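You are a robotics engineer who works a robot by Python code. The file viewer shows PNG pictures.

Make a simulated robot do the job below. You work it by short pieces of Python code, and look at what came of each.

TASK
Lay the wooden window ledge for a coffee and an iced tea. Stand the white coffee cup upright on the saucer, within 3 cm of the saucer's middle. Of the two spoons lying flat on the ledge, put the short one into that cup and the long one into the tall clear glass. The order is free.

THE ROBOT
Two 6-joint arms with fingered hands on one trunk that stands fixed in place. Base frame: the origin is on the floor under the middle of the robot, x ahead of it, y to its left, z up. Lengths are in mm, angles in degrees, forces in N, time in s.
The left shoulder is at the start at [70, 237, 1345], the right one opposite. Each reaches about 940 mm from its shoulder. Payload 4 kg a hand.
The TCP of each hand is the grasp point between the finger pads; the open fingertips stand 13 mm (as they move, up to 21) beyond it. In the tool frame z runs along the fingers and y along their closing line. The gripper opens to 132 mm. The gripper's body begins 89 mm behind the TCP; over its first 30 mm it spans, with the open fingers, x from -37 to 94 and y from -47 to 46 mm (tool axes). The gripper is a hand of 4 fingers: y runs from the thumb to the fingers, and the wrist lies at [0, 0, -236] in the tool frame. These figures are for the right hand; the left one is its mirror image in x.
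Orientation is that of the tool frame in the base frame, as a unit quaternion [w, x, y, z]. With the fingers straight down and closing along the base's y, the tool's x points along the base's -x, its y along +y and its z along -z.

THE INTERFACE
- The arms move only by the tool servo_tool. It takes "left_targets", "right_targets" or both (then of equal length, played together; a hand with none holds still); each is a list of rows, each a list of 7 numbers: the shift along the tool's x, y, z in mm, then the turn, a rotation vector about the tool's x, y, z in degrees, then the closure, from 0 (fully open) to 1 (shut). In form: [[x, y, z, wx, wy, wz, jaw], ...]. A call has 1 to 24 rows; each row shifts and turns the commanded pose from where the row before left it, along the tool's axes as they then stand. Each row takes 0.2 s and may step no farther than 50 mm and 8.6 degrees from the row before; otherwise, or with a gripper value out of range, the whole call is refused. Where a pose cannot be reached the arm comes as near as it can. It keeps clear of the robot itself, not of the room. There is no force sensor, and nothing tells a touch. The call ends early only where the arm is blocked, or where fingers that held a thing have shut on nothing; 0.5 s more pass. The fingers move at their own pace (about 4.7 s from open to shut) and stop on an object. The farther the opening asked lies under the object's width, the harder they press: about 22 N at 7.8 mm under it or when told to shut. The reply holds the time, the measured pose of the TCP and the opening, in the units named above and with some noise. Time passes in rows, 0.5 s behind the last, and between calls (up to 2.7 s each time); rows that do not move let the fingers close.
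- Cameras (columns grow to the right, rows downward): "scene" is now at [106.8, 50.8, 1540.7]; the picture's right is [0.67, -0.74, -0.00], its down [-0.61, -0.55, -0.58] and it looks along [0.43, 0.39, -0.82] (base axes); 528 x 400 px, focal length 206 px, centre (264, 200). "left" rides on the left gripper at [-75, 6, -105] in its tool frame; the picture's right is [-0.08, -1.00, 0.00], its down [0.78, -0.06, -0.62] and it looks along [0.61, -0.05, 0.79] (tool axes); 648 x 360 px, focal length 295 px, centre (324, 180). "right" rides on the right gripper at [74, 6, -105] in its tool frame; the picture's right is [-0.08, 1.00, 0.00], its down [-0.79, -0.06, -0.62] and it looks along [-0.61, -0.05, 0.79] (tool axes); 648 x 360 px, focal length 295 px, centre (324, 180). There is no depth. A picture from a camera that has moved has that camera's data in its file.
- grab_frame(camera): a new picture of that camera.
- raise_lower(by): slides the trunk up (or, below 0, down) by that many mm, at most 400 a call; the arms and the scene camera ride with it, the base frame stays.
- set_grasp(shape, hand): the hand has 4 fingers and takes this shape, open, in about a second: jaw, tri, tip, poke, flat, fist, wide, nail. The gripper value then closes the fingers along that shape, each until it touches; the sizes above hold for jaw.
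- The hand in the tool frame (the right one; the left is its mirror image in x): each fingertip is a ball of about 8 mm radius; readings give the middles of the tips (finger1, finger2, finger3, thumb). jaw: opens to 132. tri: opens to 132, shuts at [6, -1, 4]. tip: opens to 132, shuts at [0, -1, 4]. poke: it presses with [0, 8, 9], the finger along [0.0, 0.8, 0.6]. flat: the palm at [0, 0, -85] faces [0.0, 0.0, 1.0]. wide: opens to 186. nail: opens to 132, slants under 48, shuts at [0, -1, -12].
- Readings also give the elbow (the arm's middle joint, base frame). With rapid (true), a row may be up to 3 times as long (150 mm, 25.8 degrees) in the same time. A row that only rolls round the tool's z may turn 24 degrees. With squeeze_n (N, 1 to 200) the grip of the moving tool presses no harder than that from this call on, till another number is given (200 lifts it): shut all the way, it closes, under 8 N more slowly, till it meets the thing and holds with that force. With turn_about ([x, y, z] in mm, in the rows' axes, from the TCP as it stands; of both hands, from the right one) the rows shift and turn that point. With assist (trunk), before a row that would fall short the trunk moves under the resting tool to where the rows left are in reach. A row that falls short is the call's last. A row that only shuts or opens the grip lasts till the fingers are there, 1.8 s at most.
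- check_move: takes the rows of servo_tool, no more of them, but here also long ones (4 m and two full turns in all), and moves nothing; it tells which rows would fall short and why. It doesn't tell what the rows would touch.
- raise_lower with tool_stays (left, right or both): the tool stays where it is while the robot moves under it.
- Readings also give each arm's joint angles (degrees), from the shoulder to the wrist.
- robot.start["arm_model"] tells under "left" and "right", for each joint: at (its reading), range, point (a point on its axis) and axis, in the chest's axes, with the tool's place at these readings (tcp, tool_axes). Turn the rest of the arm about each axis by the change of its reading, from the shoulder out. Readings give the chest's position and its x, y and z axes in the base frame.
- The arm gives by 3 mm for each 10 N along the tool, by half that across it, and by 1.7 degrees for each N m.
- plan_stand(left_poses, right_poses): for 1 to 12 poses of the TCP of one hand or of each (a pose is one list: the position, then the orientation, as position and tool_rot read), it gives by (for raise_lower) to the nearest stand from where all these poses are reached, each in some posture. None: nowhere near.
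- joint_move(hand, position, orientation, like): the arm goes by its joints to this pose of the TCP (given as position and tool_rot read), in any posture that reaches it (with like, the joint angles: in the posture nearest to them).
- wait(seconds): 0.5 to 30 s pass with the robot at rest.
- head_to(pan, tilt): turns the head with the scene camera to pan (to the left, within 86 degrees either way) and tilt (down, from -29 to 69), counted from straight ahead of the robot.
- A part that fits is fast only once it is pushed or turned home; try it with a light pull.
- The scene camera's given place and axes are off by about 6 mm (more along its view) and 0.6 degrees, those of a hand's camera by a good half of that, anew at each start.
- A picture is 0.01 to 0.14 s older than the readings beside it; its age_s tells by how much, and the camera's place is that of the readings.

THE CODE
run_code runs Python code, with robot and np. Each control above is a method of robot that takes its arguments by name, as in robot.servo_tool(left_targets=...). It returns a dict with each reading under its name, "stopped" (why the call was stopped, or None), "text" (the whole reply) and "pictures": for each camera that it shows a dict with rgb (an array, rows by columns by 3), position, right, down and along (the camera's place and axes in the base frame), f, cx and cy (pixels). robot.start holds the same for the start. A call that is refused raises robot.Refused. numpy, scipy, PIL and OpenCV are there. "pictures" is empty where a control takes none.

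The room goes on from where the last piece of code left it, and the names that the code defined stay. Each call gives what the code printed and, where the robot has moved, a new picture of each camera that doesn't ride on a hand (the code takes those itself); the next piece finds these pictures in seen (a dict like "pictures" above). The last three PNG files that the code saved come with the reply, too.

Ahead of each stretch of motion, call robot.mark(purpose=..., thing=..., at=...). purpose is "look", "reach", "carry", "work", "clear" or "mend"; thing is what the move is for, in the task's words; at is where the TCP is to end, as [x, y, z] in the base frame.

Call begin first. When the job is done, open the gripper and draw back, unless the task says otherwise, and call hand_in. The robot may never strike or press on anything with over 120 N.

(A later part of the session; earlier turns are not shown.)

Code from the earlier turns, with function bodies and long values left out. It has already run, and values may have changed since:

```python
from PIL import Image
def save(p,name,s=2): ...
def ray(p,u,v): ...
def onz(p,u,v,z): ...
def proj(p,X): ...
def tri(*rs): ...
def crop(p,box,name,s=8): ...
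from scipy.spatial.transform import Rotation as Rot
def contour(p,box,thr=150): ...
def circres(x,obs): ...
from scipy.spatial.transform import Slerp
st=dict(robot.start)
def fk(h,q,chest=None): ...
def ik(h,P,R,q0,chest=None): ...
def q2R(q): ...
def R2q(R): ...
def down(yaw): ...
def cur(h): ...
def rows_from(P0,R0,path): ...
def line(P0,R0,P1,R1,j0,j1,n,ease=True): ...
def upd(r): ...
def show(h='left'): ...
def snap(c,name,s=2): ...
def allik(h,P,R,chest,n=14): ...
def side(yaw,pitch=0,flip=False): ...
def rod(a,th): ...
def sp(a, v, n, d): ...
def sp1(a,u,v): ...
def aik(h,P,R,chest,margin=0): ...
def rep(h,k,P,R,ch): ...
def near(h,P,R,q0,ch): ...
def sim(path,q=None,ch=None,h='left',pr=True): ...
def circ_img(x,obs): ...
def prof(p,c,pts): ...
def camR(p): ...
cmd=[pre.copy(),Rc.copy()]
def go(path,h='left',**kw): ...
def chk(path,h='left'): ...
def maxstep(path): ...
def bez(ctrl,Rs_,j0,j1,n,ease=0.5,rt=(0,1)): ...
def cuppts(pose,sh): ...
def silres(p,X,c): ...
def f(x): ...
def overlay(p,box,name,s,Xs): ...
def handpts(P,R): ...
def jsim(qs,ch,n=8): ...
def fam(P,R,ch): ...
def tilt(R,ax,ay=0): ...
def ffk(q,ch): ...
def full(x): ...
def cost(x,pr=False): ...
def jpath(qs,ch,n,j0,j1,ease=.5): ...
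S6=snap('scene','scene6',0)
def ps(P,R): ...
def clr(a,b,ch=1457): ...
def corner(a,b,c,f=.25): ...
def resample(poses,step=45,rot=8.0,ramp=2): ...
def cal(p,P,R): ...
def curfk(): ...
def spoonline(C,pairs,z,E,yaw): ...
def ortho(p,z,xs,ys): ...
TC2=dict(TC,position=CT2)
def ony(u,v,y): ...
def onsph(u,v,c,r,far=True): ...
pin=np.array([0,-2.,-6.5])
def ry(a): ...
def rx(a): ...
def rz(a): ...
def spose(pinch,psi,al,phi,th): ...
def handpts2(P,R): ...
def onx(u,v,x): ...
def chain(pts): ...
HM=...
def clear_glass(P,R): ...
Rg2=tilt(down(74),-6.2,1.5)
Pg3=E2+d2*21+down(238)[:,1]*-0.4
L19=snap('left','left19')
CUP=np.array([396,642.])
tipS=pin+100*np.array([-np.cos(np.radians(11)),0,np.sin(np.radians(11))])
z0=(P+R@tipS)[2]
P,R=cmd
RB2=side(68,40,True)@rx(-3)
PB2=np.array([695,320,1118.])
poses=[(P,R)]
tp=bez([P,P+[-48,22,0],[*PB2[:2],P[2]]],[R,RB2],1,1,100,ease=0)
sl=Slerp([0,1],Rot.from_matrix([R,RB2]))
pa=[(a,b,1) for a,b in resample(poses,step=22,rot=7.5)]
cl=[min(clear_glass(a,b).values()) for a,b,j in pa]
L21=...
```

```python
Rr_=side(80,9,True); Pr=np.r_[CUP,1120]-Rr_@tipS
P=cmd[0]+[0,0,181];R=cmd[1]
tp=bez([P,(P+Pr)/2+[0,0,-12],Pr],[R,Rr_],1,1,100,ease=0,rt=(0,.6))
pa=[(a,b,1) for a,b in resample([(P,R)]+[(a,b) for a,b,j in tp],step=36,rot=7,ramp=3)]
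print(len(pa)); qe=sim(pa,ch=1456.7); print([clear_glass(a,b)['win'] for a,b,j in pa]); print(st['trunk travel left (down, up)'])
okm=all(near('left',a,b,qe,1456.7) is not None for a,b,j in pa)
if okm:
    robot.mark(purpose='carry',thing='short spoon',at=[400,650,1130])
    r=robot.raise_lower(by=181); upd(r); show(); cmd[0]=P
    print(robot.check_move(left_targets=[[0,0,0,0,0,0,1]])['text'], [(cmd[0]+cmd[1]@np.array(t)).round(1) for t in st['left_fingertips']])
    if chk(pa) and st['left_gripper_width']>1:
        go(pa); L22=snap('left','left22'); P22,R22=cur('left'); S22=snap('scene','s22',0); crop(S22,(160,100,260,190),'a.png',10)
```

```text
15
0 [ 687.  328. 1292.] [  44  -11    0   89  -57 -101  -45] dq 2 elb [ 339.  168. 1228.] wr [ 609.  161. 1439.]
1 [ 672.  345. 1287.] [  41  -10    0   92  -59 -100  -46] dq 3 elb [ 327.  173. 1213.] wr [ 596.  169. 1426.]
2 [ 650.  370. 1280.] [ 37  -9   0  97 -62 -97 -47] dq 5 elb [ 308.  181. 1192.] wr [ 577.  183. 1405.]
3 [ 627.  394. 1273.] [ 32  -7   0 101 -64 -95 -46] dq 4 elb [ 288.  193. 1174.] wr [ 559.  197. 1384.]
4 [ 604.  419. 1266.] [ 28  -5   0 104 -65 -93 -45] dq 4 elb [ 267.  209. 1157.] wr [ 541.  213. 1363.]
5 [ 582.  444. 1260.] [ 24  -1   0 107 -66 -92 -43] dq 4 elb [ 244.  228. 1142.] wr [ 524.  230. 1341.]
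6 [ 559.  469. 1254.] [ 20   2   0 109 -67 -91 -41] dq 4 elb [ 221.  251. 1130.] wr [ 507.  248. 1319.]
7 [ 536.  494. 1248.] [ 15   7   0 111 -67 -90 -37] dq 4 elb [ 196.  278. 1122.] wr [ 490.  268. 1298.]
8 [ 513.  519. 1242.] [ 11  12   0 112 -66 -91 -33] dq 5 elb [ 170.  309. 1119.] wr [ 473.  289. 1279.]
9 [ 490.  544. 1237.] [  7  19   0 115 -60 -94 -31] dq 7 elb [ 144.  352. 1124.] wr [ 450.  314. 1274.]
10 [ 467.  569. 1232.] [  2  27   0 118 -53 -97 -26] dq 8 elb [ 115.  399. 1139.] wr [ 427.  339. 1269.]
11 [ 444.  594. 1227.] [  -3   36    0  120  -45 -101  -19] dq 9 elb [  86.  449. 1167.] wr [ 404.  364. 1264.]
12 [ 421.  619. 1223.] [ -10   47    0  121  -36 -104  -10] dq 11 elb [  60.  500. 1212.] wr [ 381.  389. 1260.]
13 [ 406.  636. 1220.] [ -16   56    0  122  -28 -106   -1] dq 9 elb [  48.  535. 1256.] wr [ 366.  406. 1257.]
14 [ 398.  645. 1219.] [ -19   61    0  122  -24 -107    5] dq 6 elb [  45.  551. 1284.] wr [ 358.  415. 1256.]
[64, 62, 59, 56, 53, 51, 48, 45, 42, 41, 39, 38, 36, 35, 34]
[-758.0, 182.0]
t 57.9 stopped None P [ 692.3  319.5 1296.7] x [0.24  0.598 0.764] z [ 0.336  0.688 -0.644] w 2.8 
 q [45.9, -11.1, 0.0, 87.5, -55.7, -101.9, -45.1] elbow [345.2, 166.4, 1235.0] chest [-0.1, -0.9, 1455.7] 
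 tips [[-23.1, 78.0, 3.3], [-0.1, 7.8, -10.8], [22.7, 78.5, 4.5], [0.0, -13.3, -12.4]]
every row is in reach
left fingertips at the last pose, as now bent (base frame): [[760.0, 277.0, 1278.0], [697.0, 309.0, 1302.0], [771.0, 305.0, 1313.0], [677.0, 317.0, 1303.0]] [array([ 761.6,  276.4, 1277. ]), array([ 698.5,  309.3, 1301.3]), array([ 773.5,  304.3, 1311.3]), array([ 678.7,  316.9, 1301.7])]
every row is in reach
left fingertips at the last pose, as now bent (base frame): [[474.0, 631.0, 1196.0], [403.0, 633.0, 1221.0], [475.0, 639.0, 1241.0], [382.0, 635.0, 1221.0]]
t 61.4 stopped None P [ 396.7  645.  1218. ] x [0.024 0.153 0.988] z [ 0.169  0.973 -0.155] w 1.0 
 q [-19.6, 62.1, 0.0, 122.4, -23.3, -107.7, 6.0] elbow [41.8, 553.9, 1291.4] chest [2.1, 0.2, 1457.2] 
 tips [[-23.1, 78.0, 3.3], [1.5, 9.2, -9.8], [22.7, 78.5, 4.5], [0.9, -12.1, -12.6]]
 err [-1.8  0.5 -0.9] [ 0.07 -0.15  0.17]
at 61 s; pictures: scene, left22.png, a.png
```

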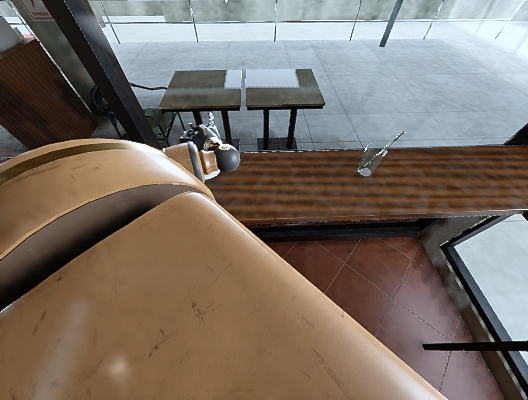

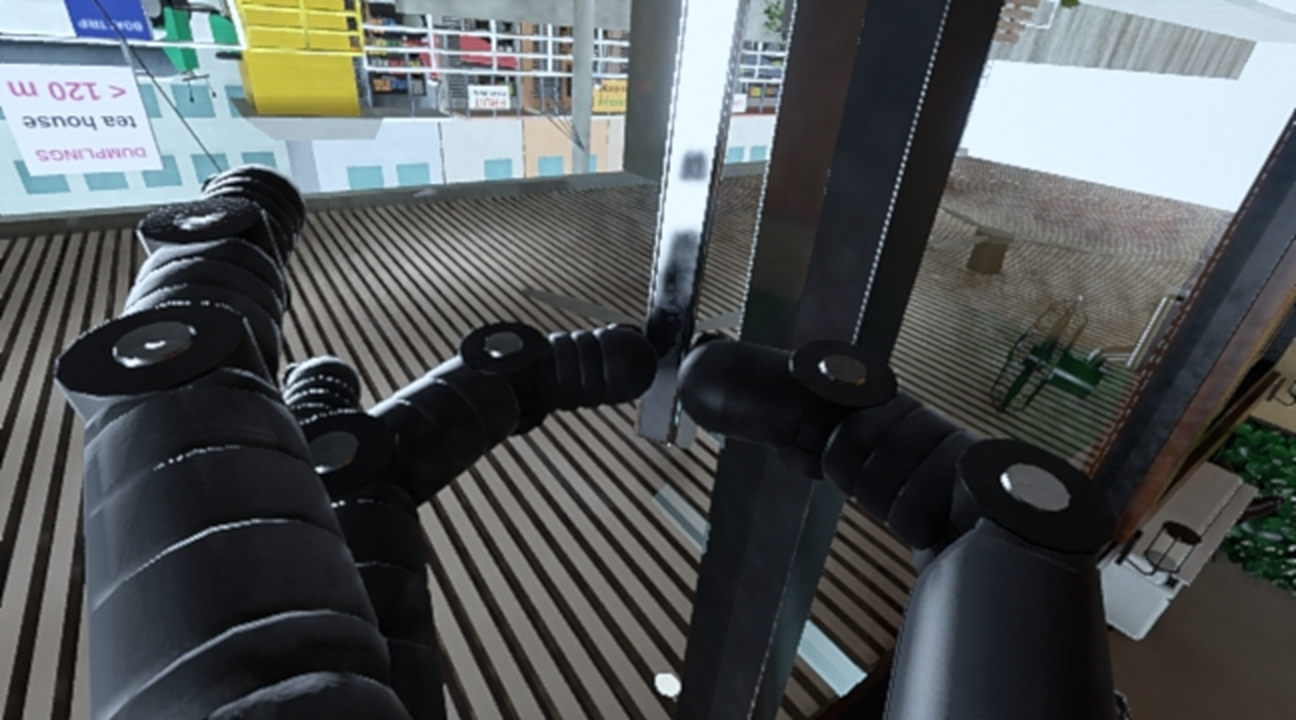

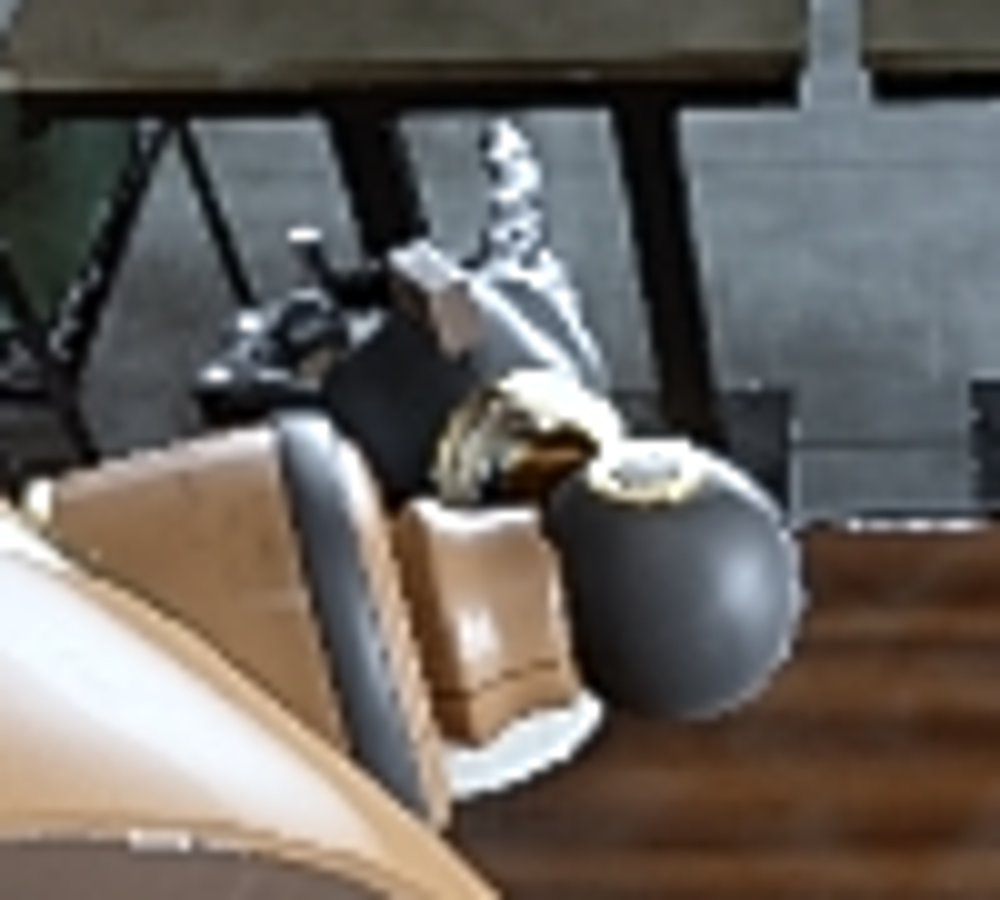

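```python
def edges(p,v,u0=310,u1=395):
    g=p['rgb'][v-1:v+2,u0:u1].astype(float).mean((0,2)); return g.round().astype(int)
def from_width(a,b,w=10.2):
    o,d1=ray(TC2,a[0]/2,a[1]/2);o,d2=ray(TC2,b[0]/2,b[1]/2)
    p1=d1/np.hypot(d1[0],d1[2]);p2=d2/np.hypot(d2[0],d2[2]); t=w/abs(p1[1]-p2[1]); return (o+t*(p1+p2)/2).round(1)
print('L19',from_width((697,2),(769,6)),from_width((657,300),(711,304)))
print('L20',from_width((686,2),(750,6)),from_width((656,300),(709,304)))
print('L22',from_width((682,2),(749,6)),from_width((648,300),(700,304)))
im=Image.new('RGB',(1260,700))
for i,p in enumerate([L19,L21,L22]): im.paste(Image.fromarray(p['rgb']).crop((330,0,390,100)).resize((420,700),Image.BICUBIC),(420*i,0))
im.save('a.png')
```

```text
L19 [-64.3  -4.4  -7.1] [-16.1  -3.   -9.6]
L20 [-62.8  -3.7   4.9] [-15.   -2.9  -7.9]
L22 [-63.3  -2.8   0.1] [-13.6  -1.5  -6. ]
at 61 s; pictures: a.png
```

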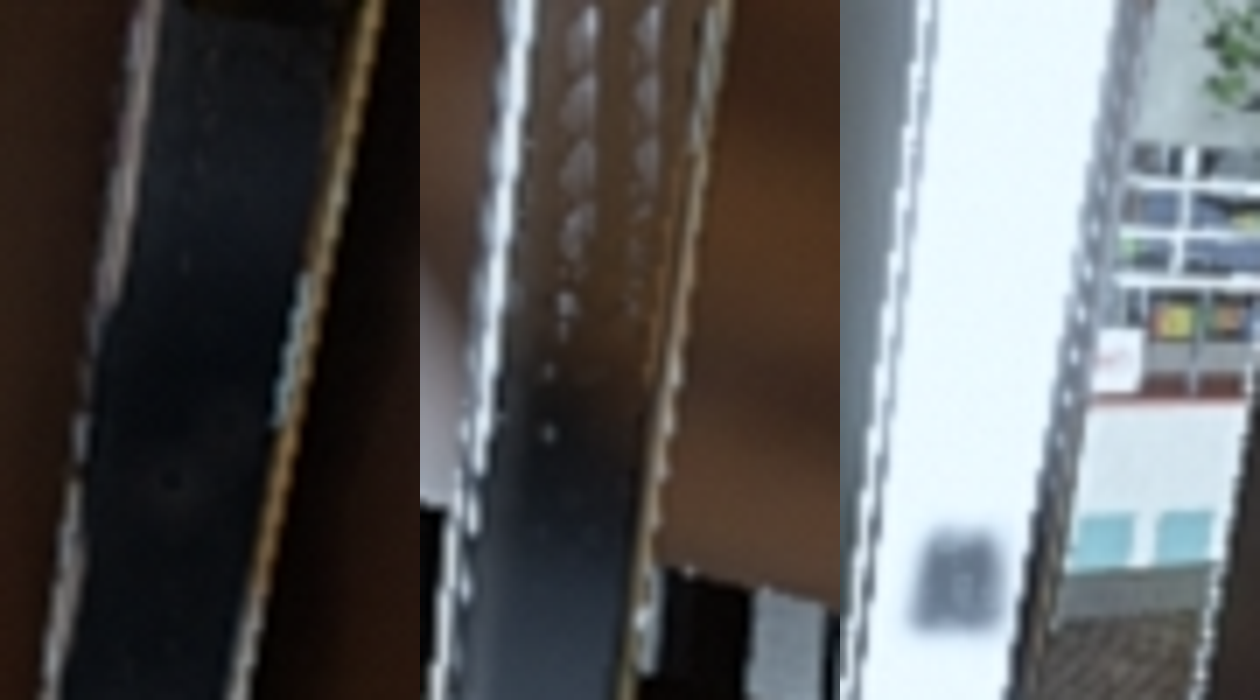

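```python
tipS=np.array([-99,-3.5,6.5]); u=np.array([np.cos(np.radians(76)),np.sin(np.radians(76))])
tip0=cmd[0]+cmd[1]@tipS; print(tip0)
tp=bez([tip0,[*CUP,1085],[*(CUP-7*u),1033]],[cmd[1],side(76,20,True)],1,1,7,ease=.9,rt=(.15,1))
pa=[(P-R@tipS,R,1) for P,R,j in tp]; maxstep(pa); sim(pa); print(clear_glass(*pa[-1][:2]))
def clear_cup(P,R):
    out={}
    for k,S_ in HM.items():
        X=S_[:,:3]@R.T+P; rr=np.hypot(*(X[:,:2]-CUP).T)
        out[k]=round(float((np.hypot(np.maximum(rr-43,0),np.maximum(X[:,2]-1097,0))-S_[:,3]).min()))
    return out
print(clear_cup(*pa[-1][:2]))
if chk(pa) and clear_glass(*pa[-1][:2])['win']>12:
    robot.mark(purpose='carry',thing='short spoon',at=pa[-1][0].tolist())
    go(pa); L23=snap('left','left23'); P23,R23=cur('left'); S23=snap('scene','s23',0); crop(S23,(160,110,260,200),'a.png',10)
```

```text
[ 393.4571072   636.21669401 1120.12428894]
n 7 max step 19.2 2.8
0 [ 399.  645. 1213.] [ -19   60    0  122  -25 -106    4] dq 2 elb [  43.  547. 1277.] wr [ 358.  415. 1250.]
1 [ 400.  648. 1201.] [ -19   58    0  120  -26 -105    4] dq 2 elb [  40.  542. 1269.] wr [ 358.  419. 1241.]
2 [ 401.  652. 1184.] [ -20   59    0  119  -23 -102    7] dq 3 elb [  37.  545. 1274.] wr [ 357.  426. 1234.]
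3 [ 403.  656. 1165.] [ -21   60    0  118  -20 -100    8] dq 3 elb [  35.  546. 1277.] wr [ 355.  433. 1225.]
4 [ 404.  659. 1147.] [-22  60   0 117 -17 -97  10] dq 3 elb [  33.  547. 1279.] wr [ 353.  439. 1218.]
5 [ 404.  661. 1134.] [-22  60   0 116 -16 -95  11] dq 2 elb [  31.  547. 1279.] wr [ 351.  444. 1212.]
6 [ 404.  661. 1128.] [-23  60   0 115 -15 -94  11] dq 1 elb [  30.  547. 1279.] wr [ 351.  446. 1209.]
{'thumb': 604, 'f2': 552, 'sp1': 538, 'sp3': 546, 'body': 530, 'cam': 490, 'win': 21, 'low': 1068}
{'thumb': 26, 'f2': 26, 'sp1': 36, 'sp3': 67, 'body': 41, 'cam': 41}
every row is in reach
left fingertips at the last pose, as now bent (base frame): [[478.0, 638.0, 1106.0], [410.0, 651.0, 1131.0], [482.0, 654.0, 1149.0], [388.0, 653.0, 1133.0]]
t 63.3 stopped None P [ 401.7  663.8 1127.9] x [0.078 0.331 0.94 ] z [ 0.229  0.912 -0.34 ] w 2.7 
 q [-23.6, 61.2, 0.0, 115.3, -14.3, -94.3, 12.6] elbow [29.8, 548.7, 1288.8] chest [1.7, 0.2, 1457.3] 
 tips [[-23.1, 78.0, 3.3], [0.5, 9.2, -10.1], [22.7, 78.5, 4.5], [0.9, -13.2, -13.2]]
 err [-2.7  2.5 -0.4] [ 0.06 -0.32 -0.  ]
at 63 s; pictures: scene, left23.png, a.png
```

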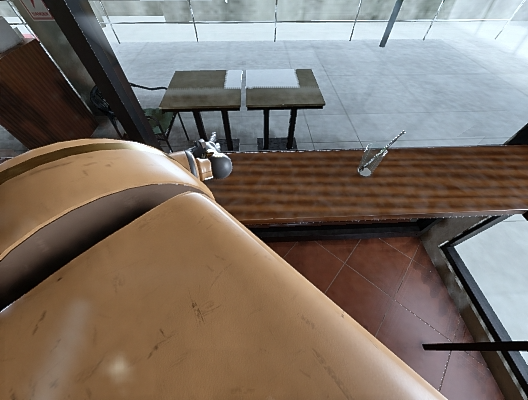

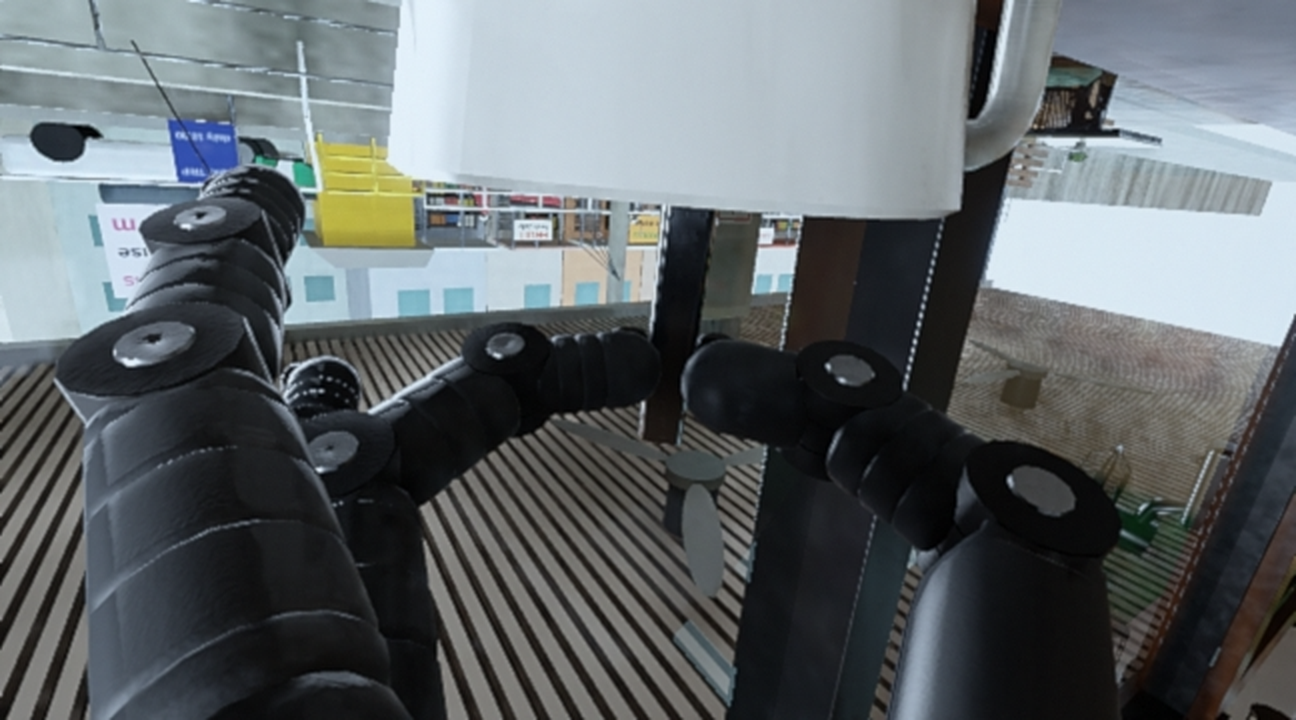

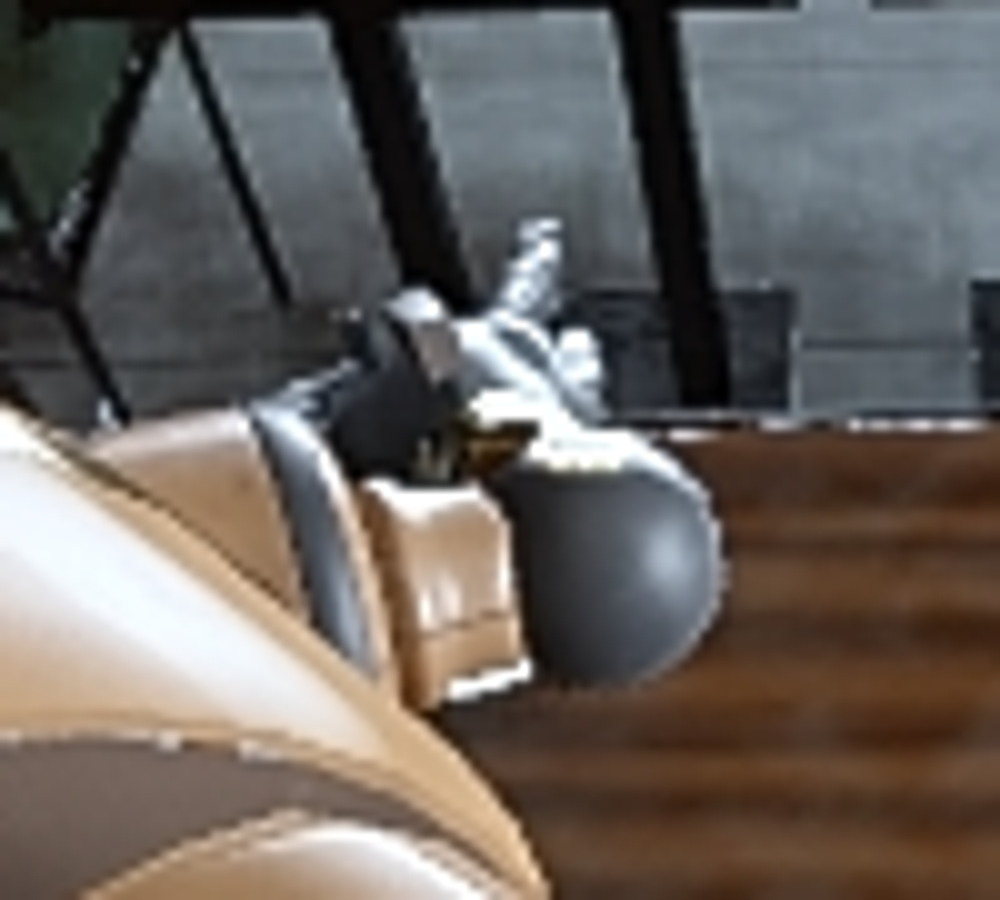

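```python
P,R=cmd
robot.mark(purpose='clear',thing='short spoon',at=P.tolist())
go([(P,R,.78)]); L24=snap('left','left24')
```

```text
t 65.0 stopped None P [ 401.7  663.8 1128.1] x [0.079 0.334 0.939] z [ 0.23   0.911 -0.343] w 29.6 
 q [-23.6, 61.3, 0.0, 115.3, -14.2, -94.3, 12.6] elbow [28.6, 550.8, 1286.2] chest [1.6, 0.3, 1457.3] 
 tips [[-22.8, 103.6, -11.9], [0.3, 22.3, -10.7], [23.6, 96.4, -7.5], [0.3, -24.1, -11.8]]
 err [-2.7  2.5 -0.2] [-0.11 -0.25 -0.07]
at 65 s; pictures: scene, left24.png
```

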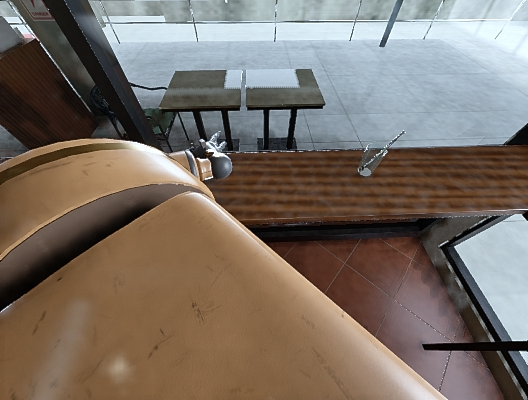

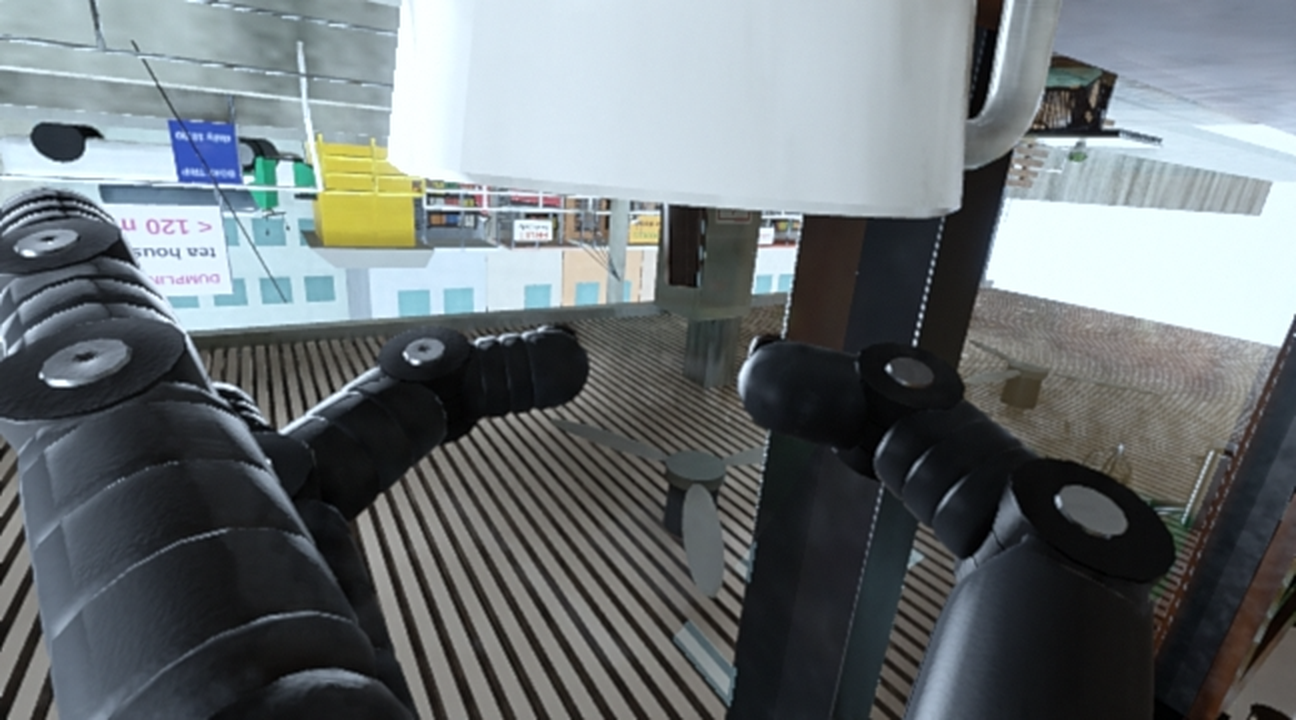

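```python
P,R=cmd; Pe=np.array([480,455,1190.]); Re=side(80,32,True)
tp=bez([P,P-R[:,2]*70+[0,0,8],Pe],[R,Re],.7,0,9,ease=.7,rt=(.2,1))
maxstep(tp); sim(tp); cc=[min(clear_cup(a,b).values()) for a,b,j in tp]; print(cc,[clear_glass(a,b)['win'] for a,b,j in tp])
if chk(tp) and min(cc)>20:
    robot.mark(purpose='clear',thing='short spoon',at=Pe.tolist())
    go(tp); L25=snap('left','left25'); P25,R25=cur('left'); S25=snap('scene','s25',0)
    im=Image.new('RGB',(1500,1080))
    for i,p in enumerate([S6,S25]): im.paste(Image.fromarray(p['rgb']).crop((170,120,420,210)).resize((1500,540),Image.BICUBIC),(0,540*i))
    im.save('a.png')
```

```text
n 9 max step 34.9 2.4
0 [ 402.  649. 1134.] [-22  59   0 117 -16 -96  10] dq 3 elb [  29.  544. 1274.] wr [ 349.  434. 1215.]
1 [ 403.  628. 1143.] [-20  55   0 120 -19 -99   5] dq 4 elb [  29.  531. 1255.] wr [ 349.  413. 1223.]
2 [ 408.  601. 1152.] [ -16   49    0  123  -23 -102   -2] dq 7 elb [  35.  506. 1222.] wr [ 356.  387. 1238.]
3 [ 418.  570. 1162.] [ -10   40    0  125  -28 -105  -12] dq 10 elb [  53.  467. 1182.] wr [ 370.  359. 1256.]
4 [ 432.  539. 1170.] [  -4   30    0  125  -35 -106  -21] dq 10 elb [  80.  417. 1146.] wr [ 387.  331. 1273.]
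5 [ 447.  510. 1178.] [   1   21    0  125  -42 -107  -29] dq 9 elb [ 110.  366. 1124.] wr [ 405.  305. 1288.]
6 [ 461.  485. 1183.] [   6   14    0  123  -48 -107  -34] dq 7 elb [ 137.  321. 1114.] wr [ 423.  283. 1300.]
7 [ 473.  466. 1188.] [   9    8    0  122  -52 -106  -38] dq 5 elb [ 157.  289. 1112.] wr [ 437.  267. 1310.]
8 [ 480.  455. 1190.] [  11    6    0  121  -54 -106  -39] dq 3 elb [ 168.  272. 1113.] wr [ 445.  258. 1315.]
[31, 40, 50, 68, 94, 121, 146, 166, 177] [30, 45, 60, 72, 82, 90, 96, 100, 103]
every row is in reach
left fingertips at the last pose, as now bent (base frame): [[576.0, 415.0, 1177.0], [500.0, 442.0, 1196.0], [575.0, 445.0, 1214.0], [453.0, 450.0, 1197.0]]
t 67.3 stopped None P [ 477.3  457.1 1191.5] x [0.091 0.518 0.85 ] z [ 0.147  0.838 -0.526] w 130.8 
 q [10.8, 6.2, 0.0, 121.1, -53.9, -106.7, -39.0] elbow [169.0, 274.7, 1114.8] chest [1.8, -0.1, 1457.3] 
 tips [[-22.8, 103.6, -11.9], [-0.1, 73.9, 4.8], [23.3, 95.5, -6.9], [-0.1, -71.0, 5.0]]
 err [-2.7  2.1  1.5] [ 0.25 -0.07  0.05]
at 67 s; pictures: scene, left25.png, a.png
```

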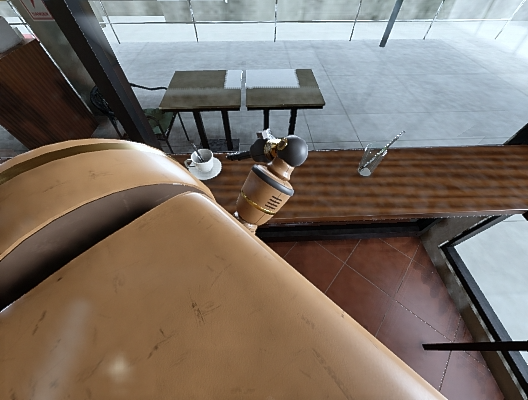

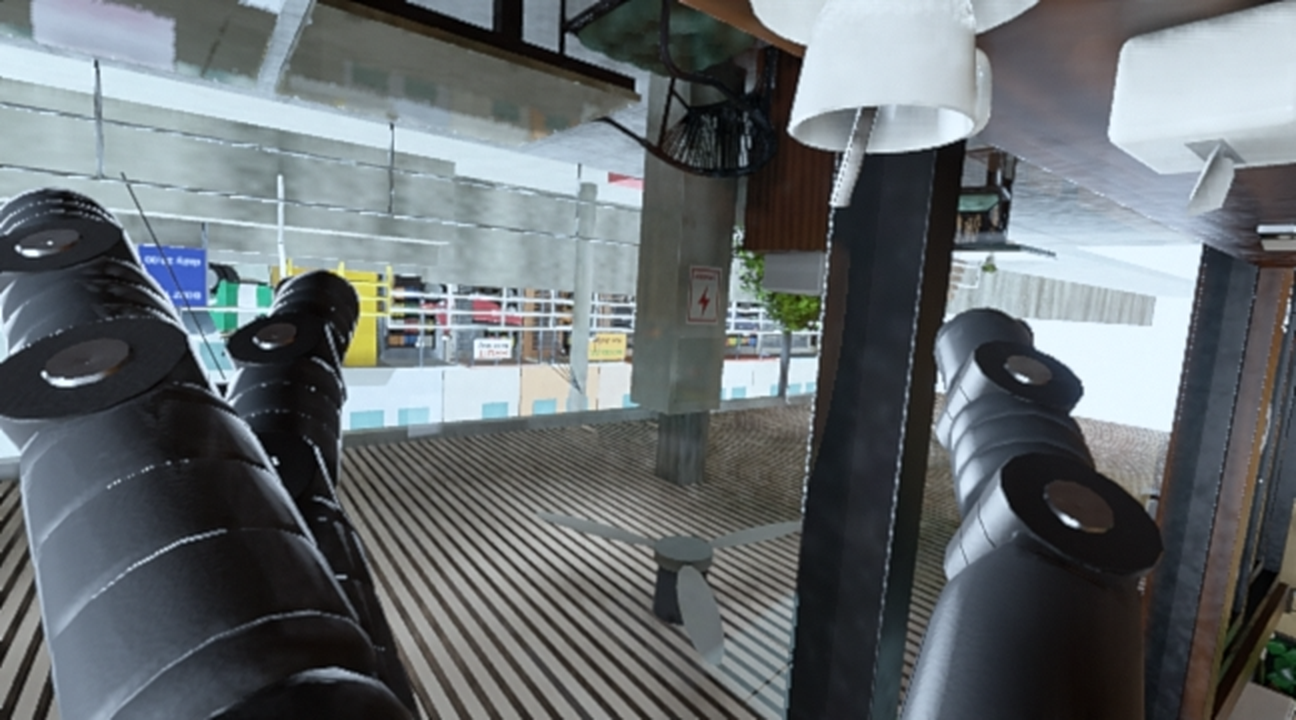

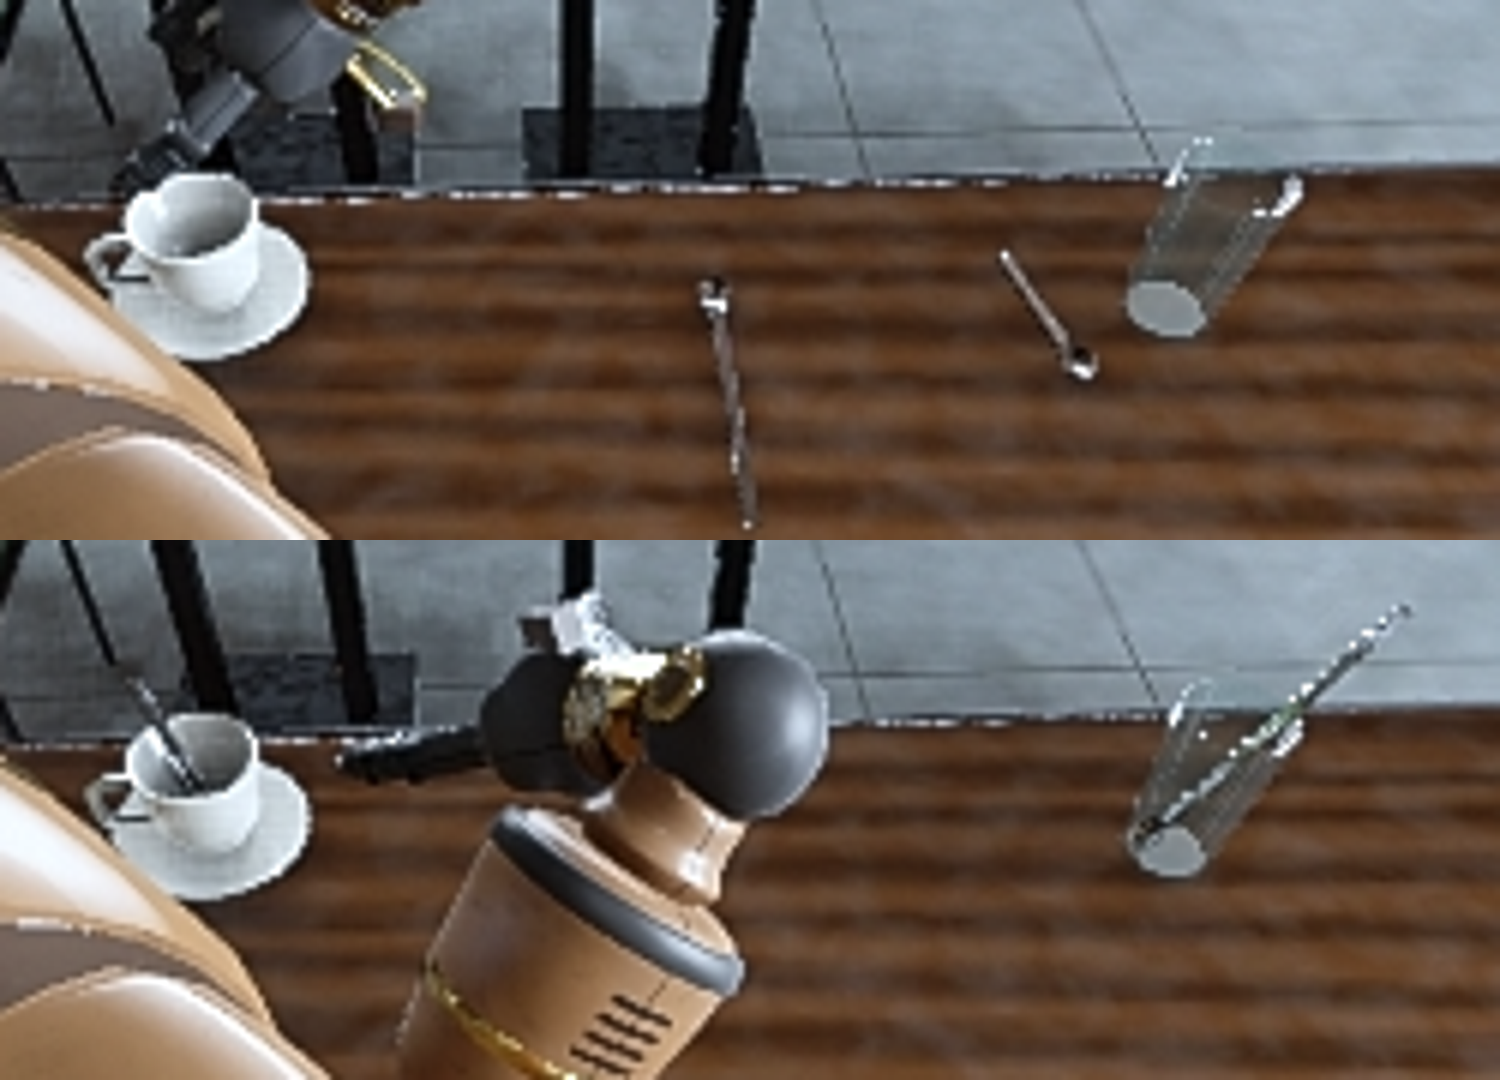

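Request:
hand_in()

```text
Handed in.
```

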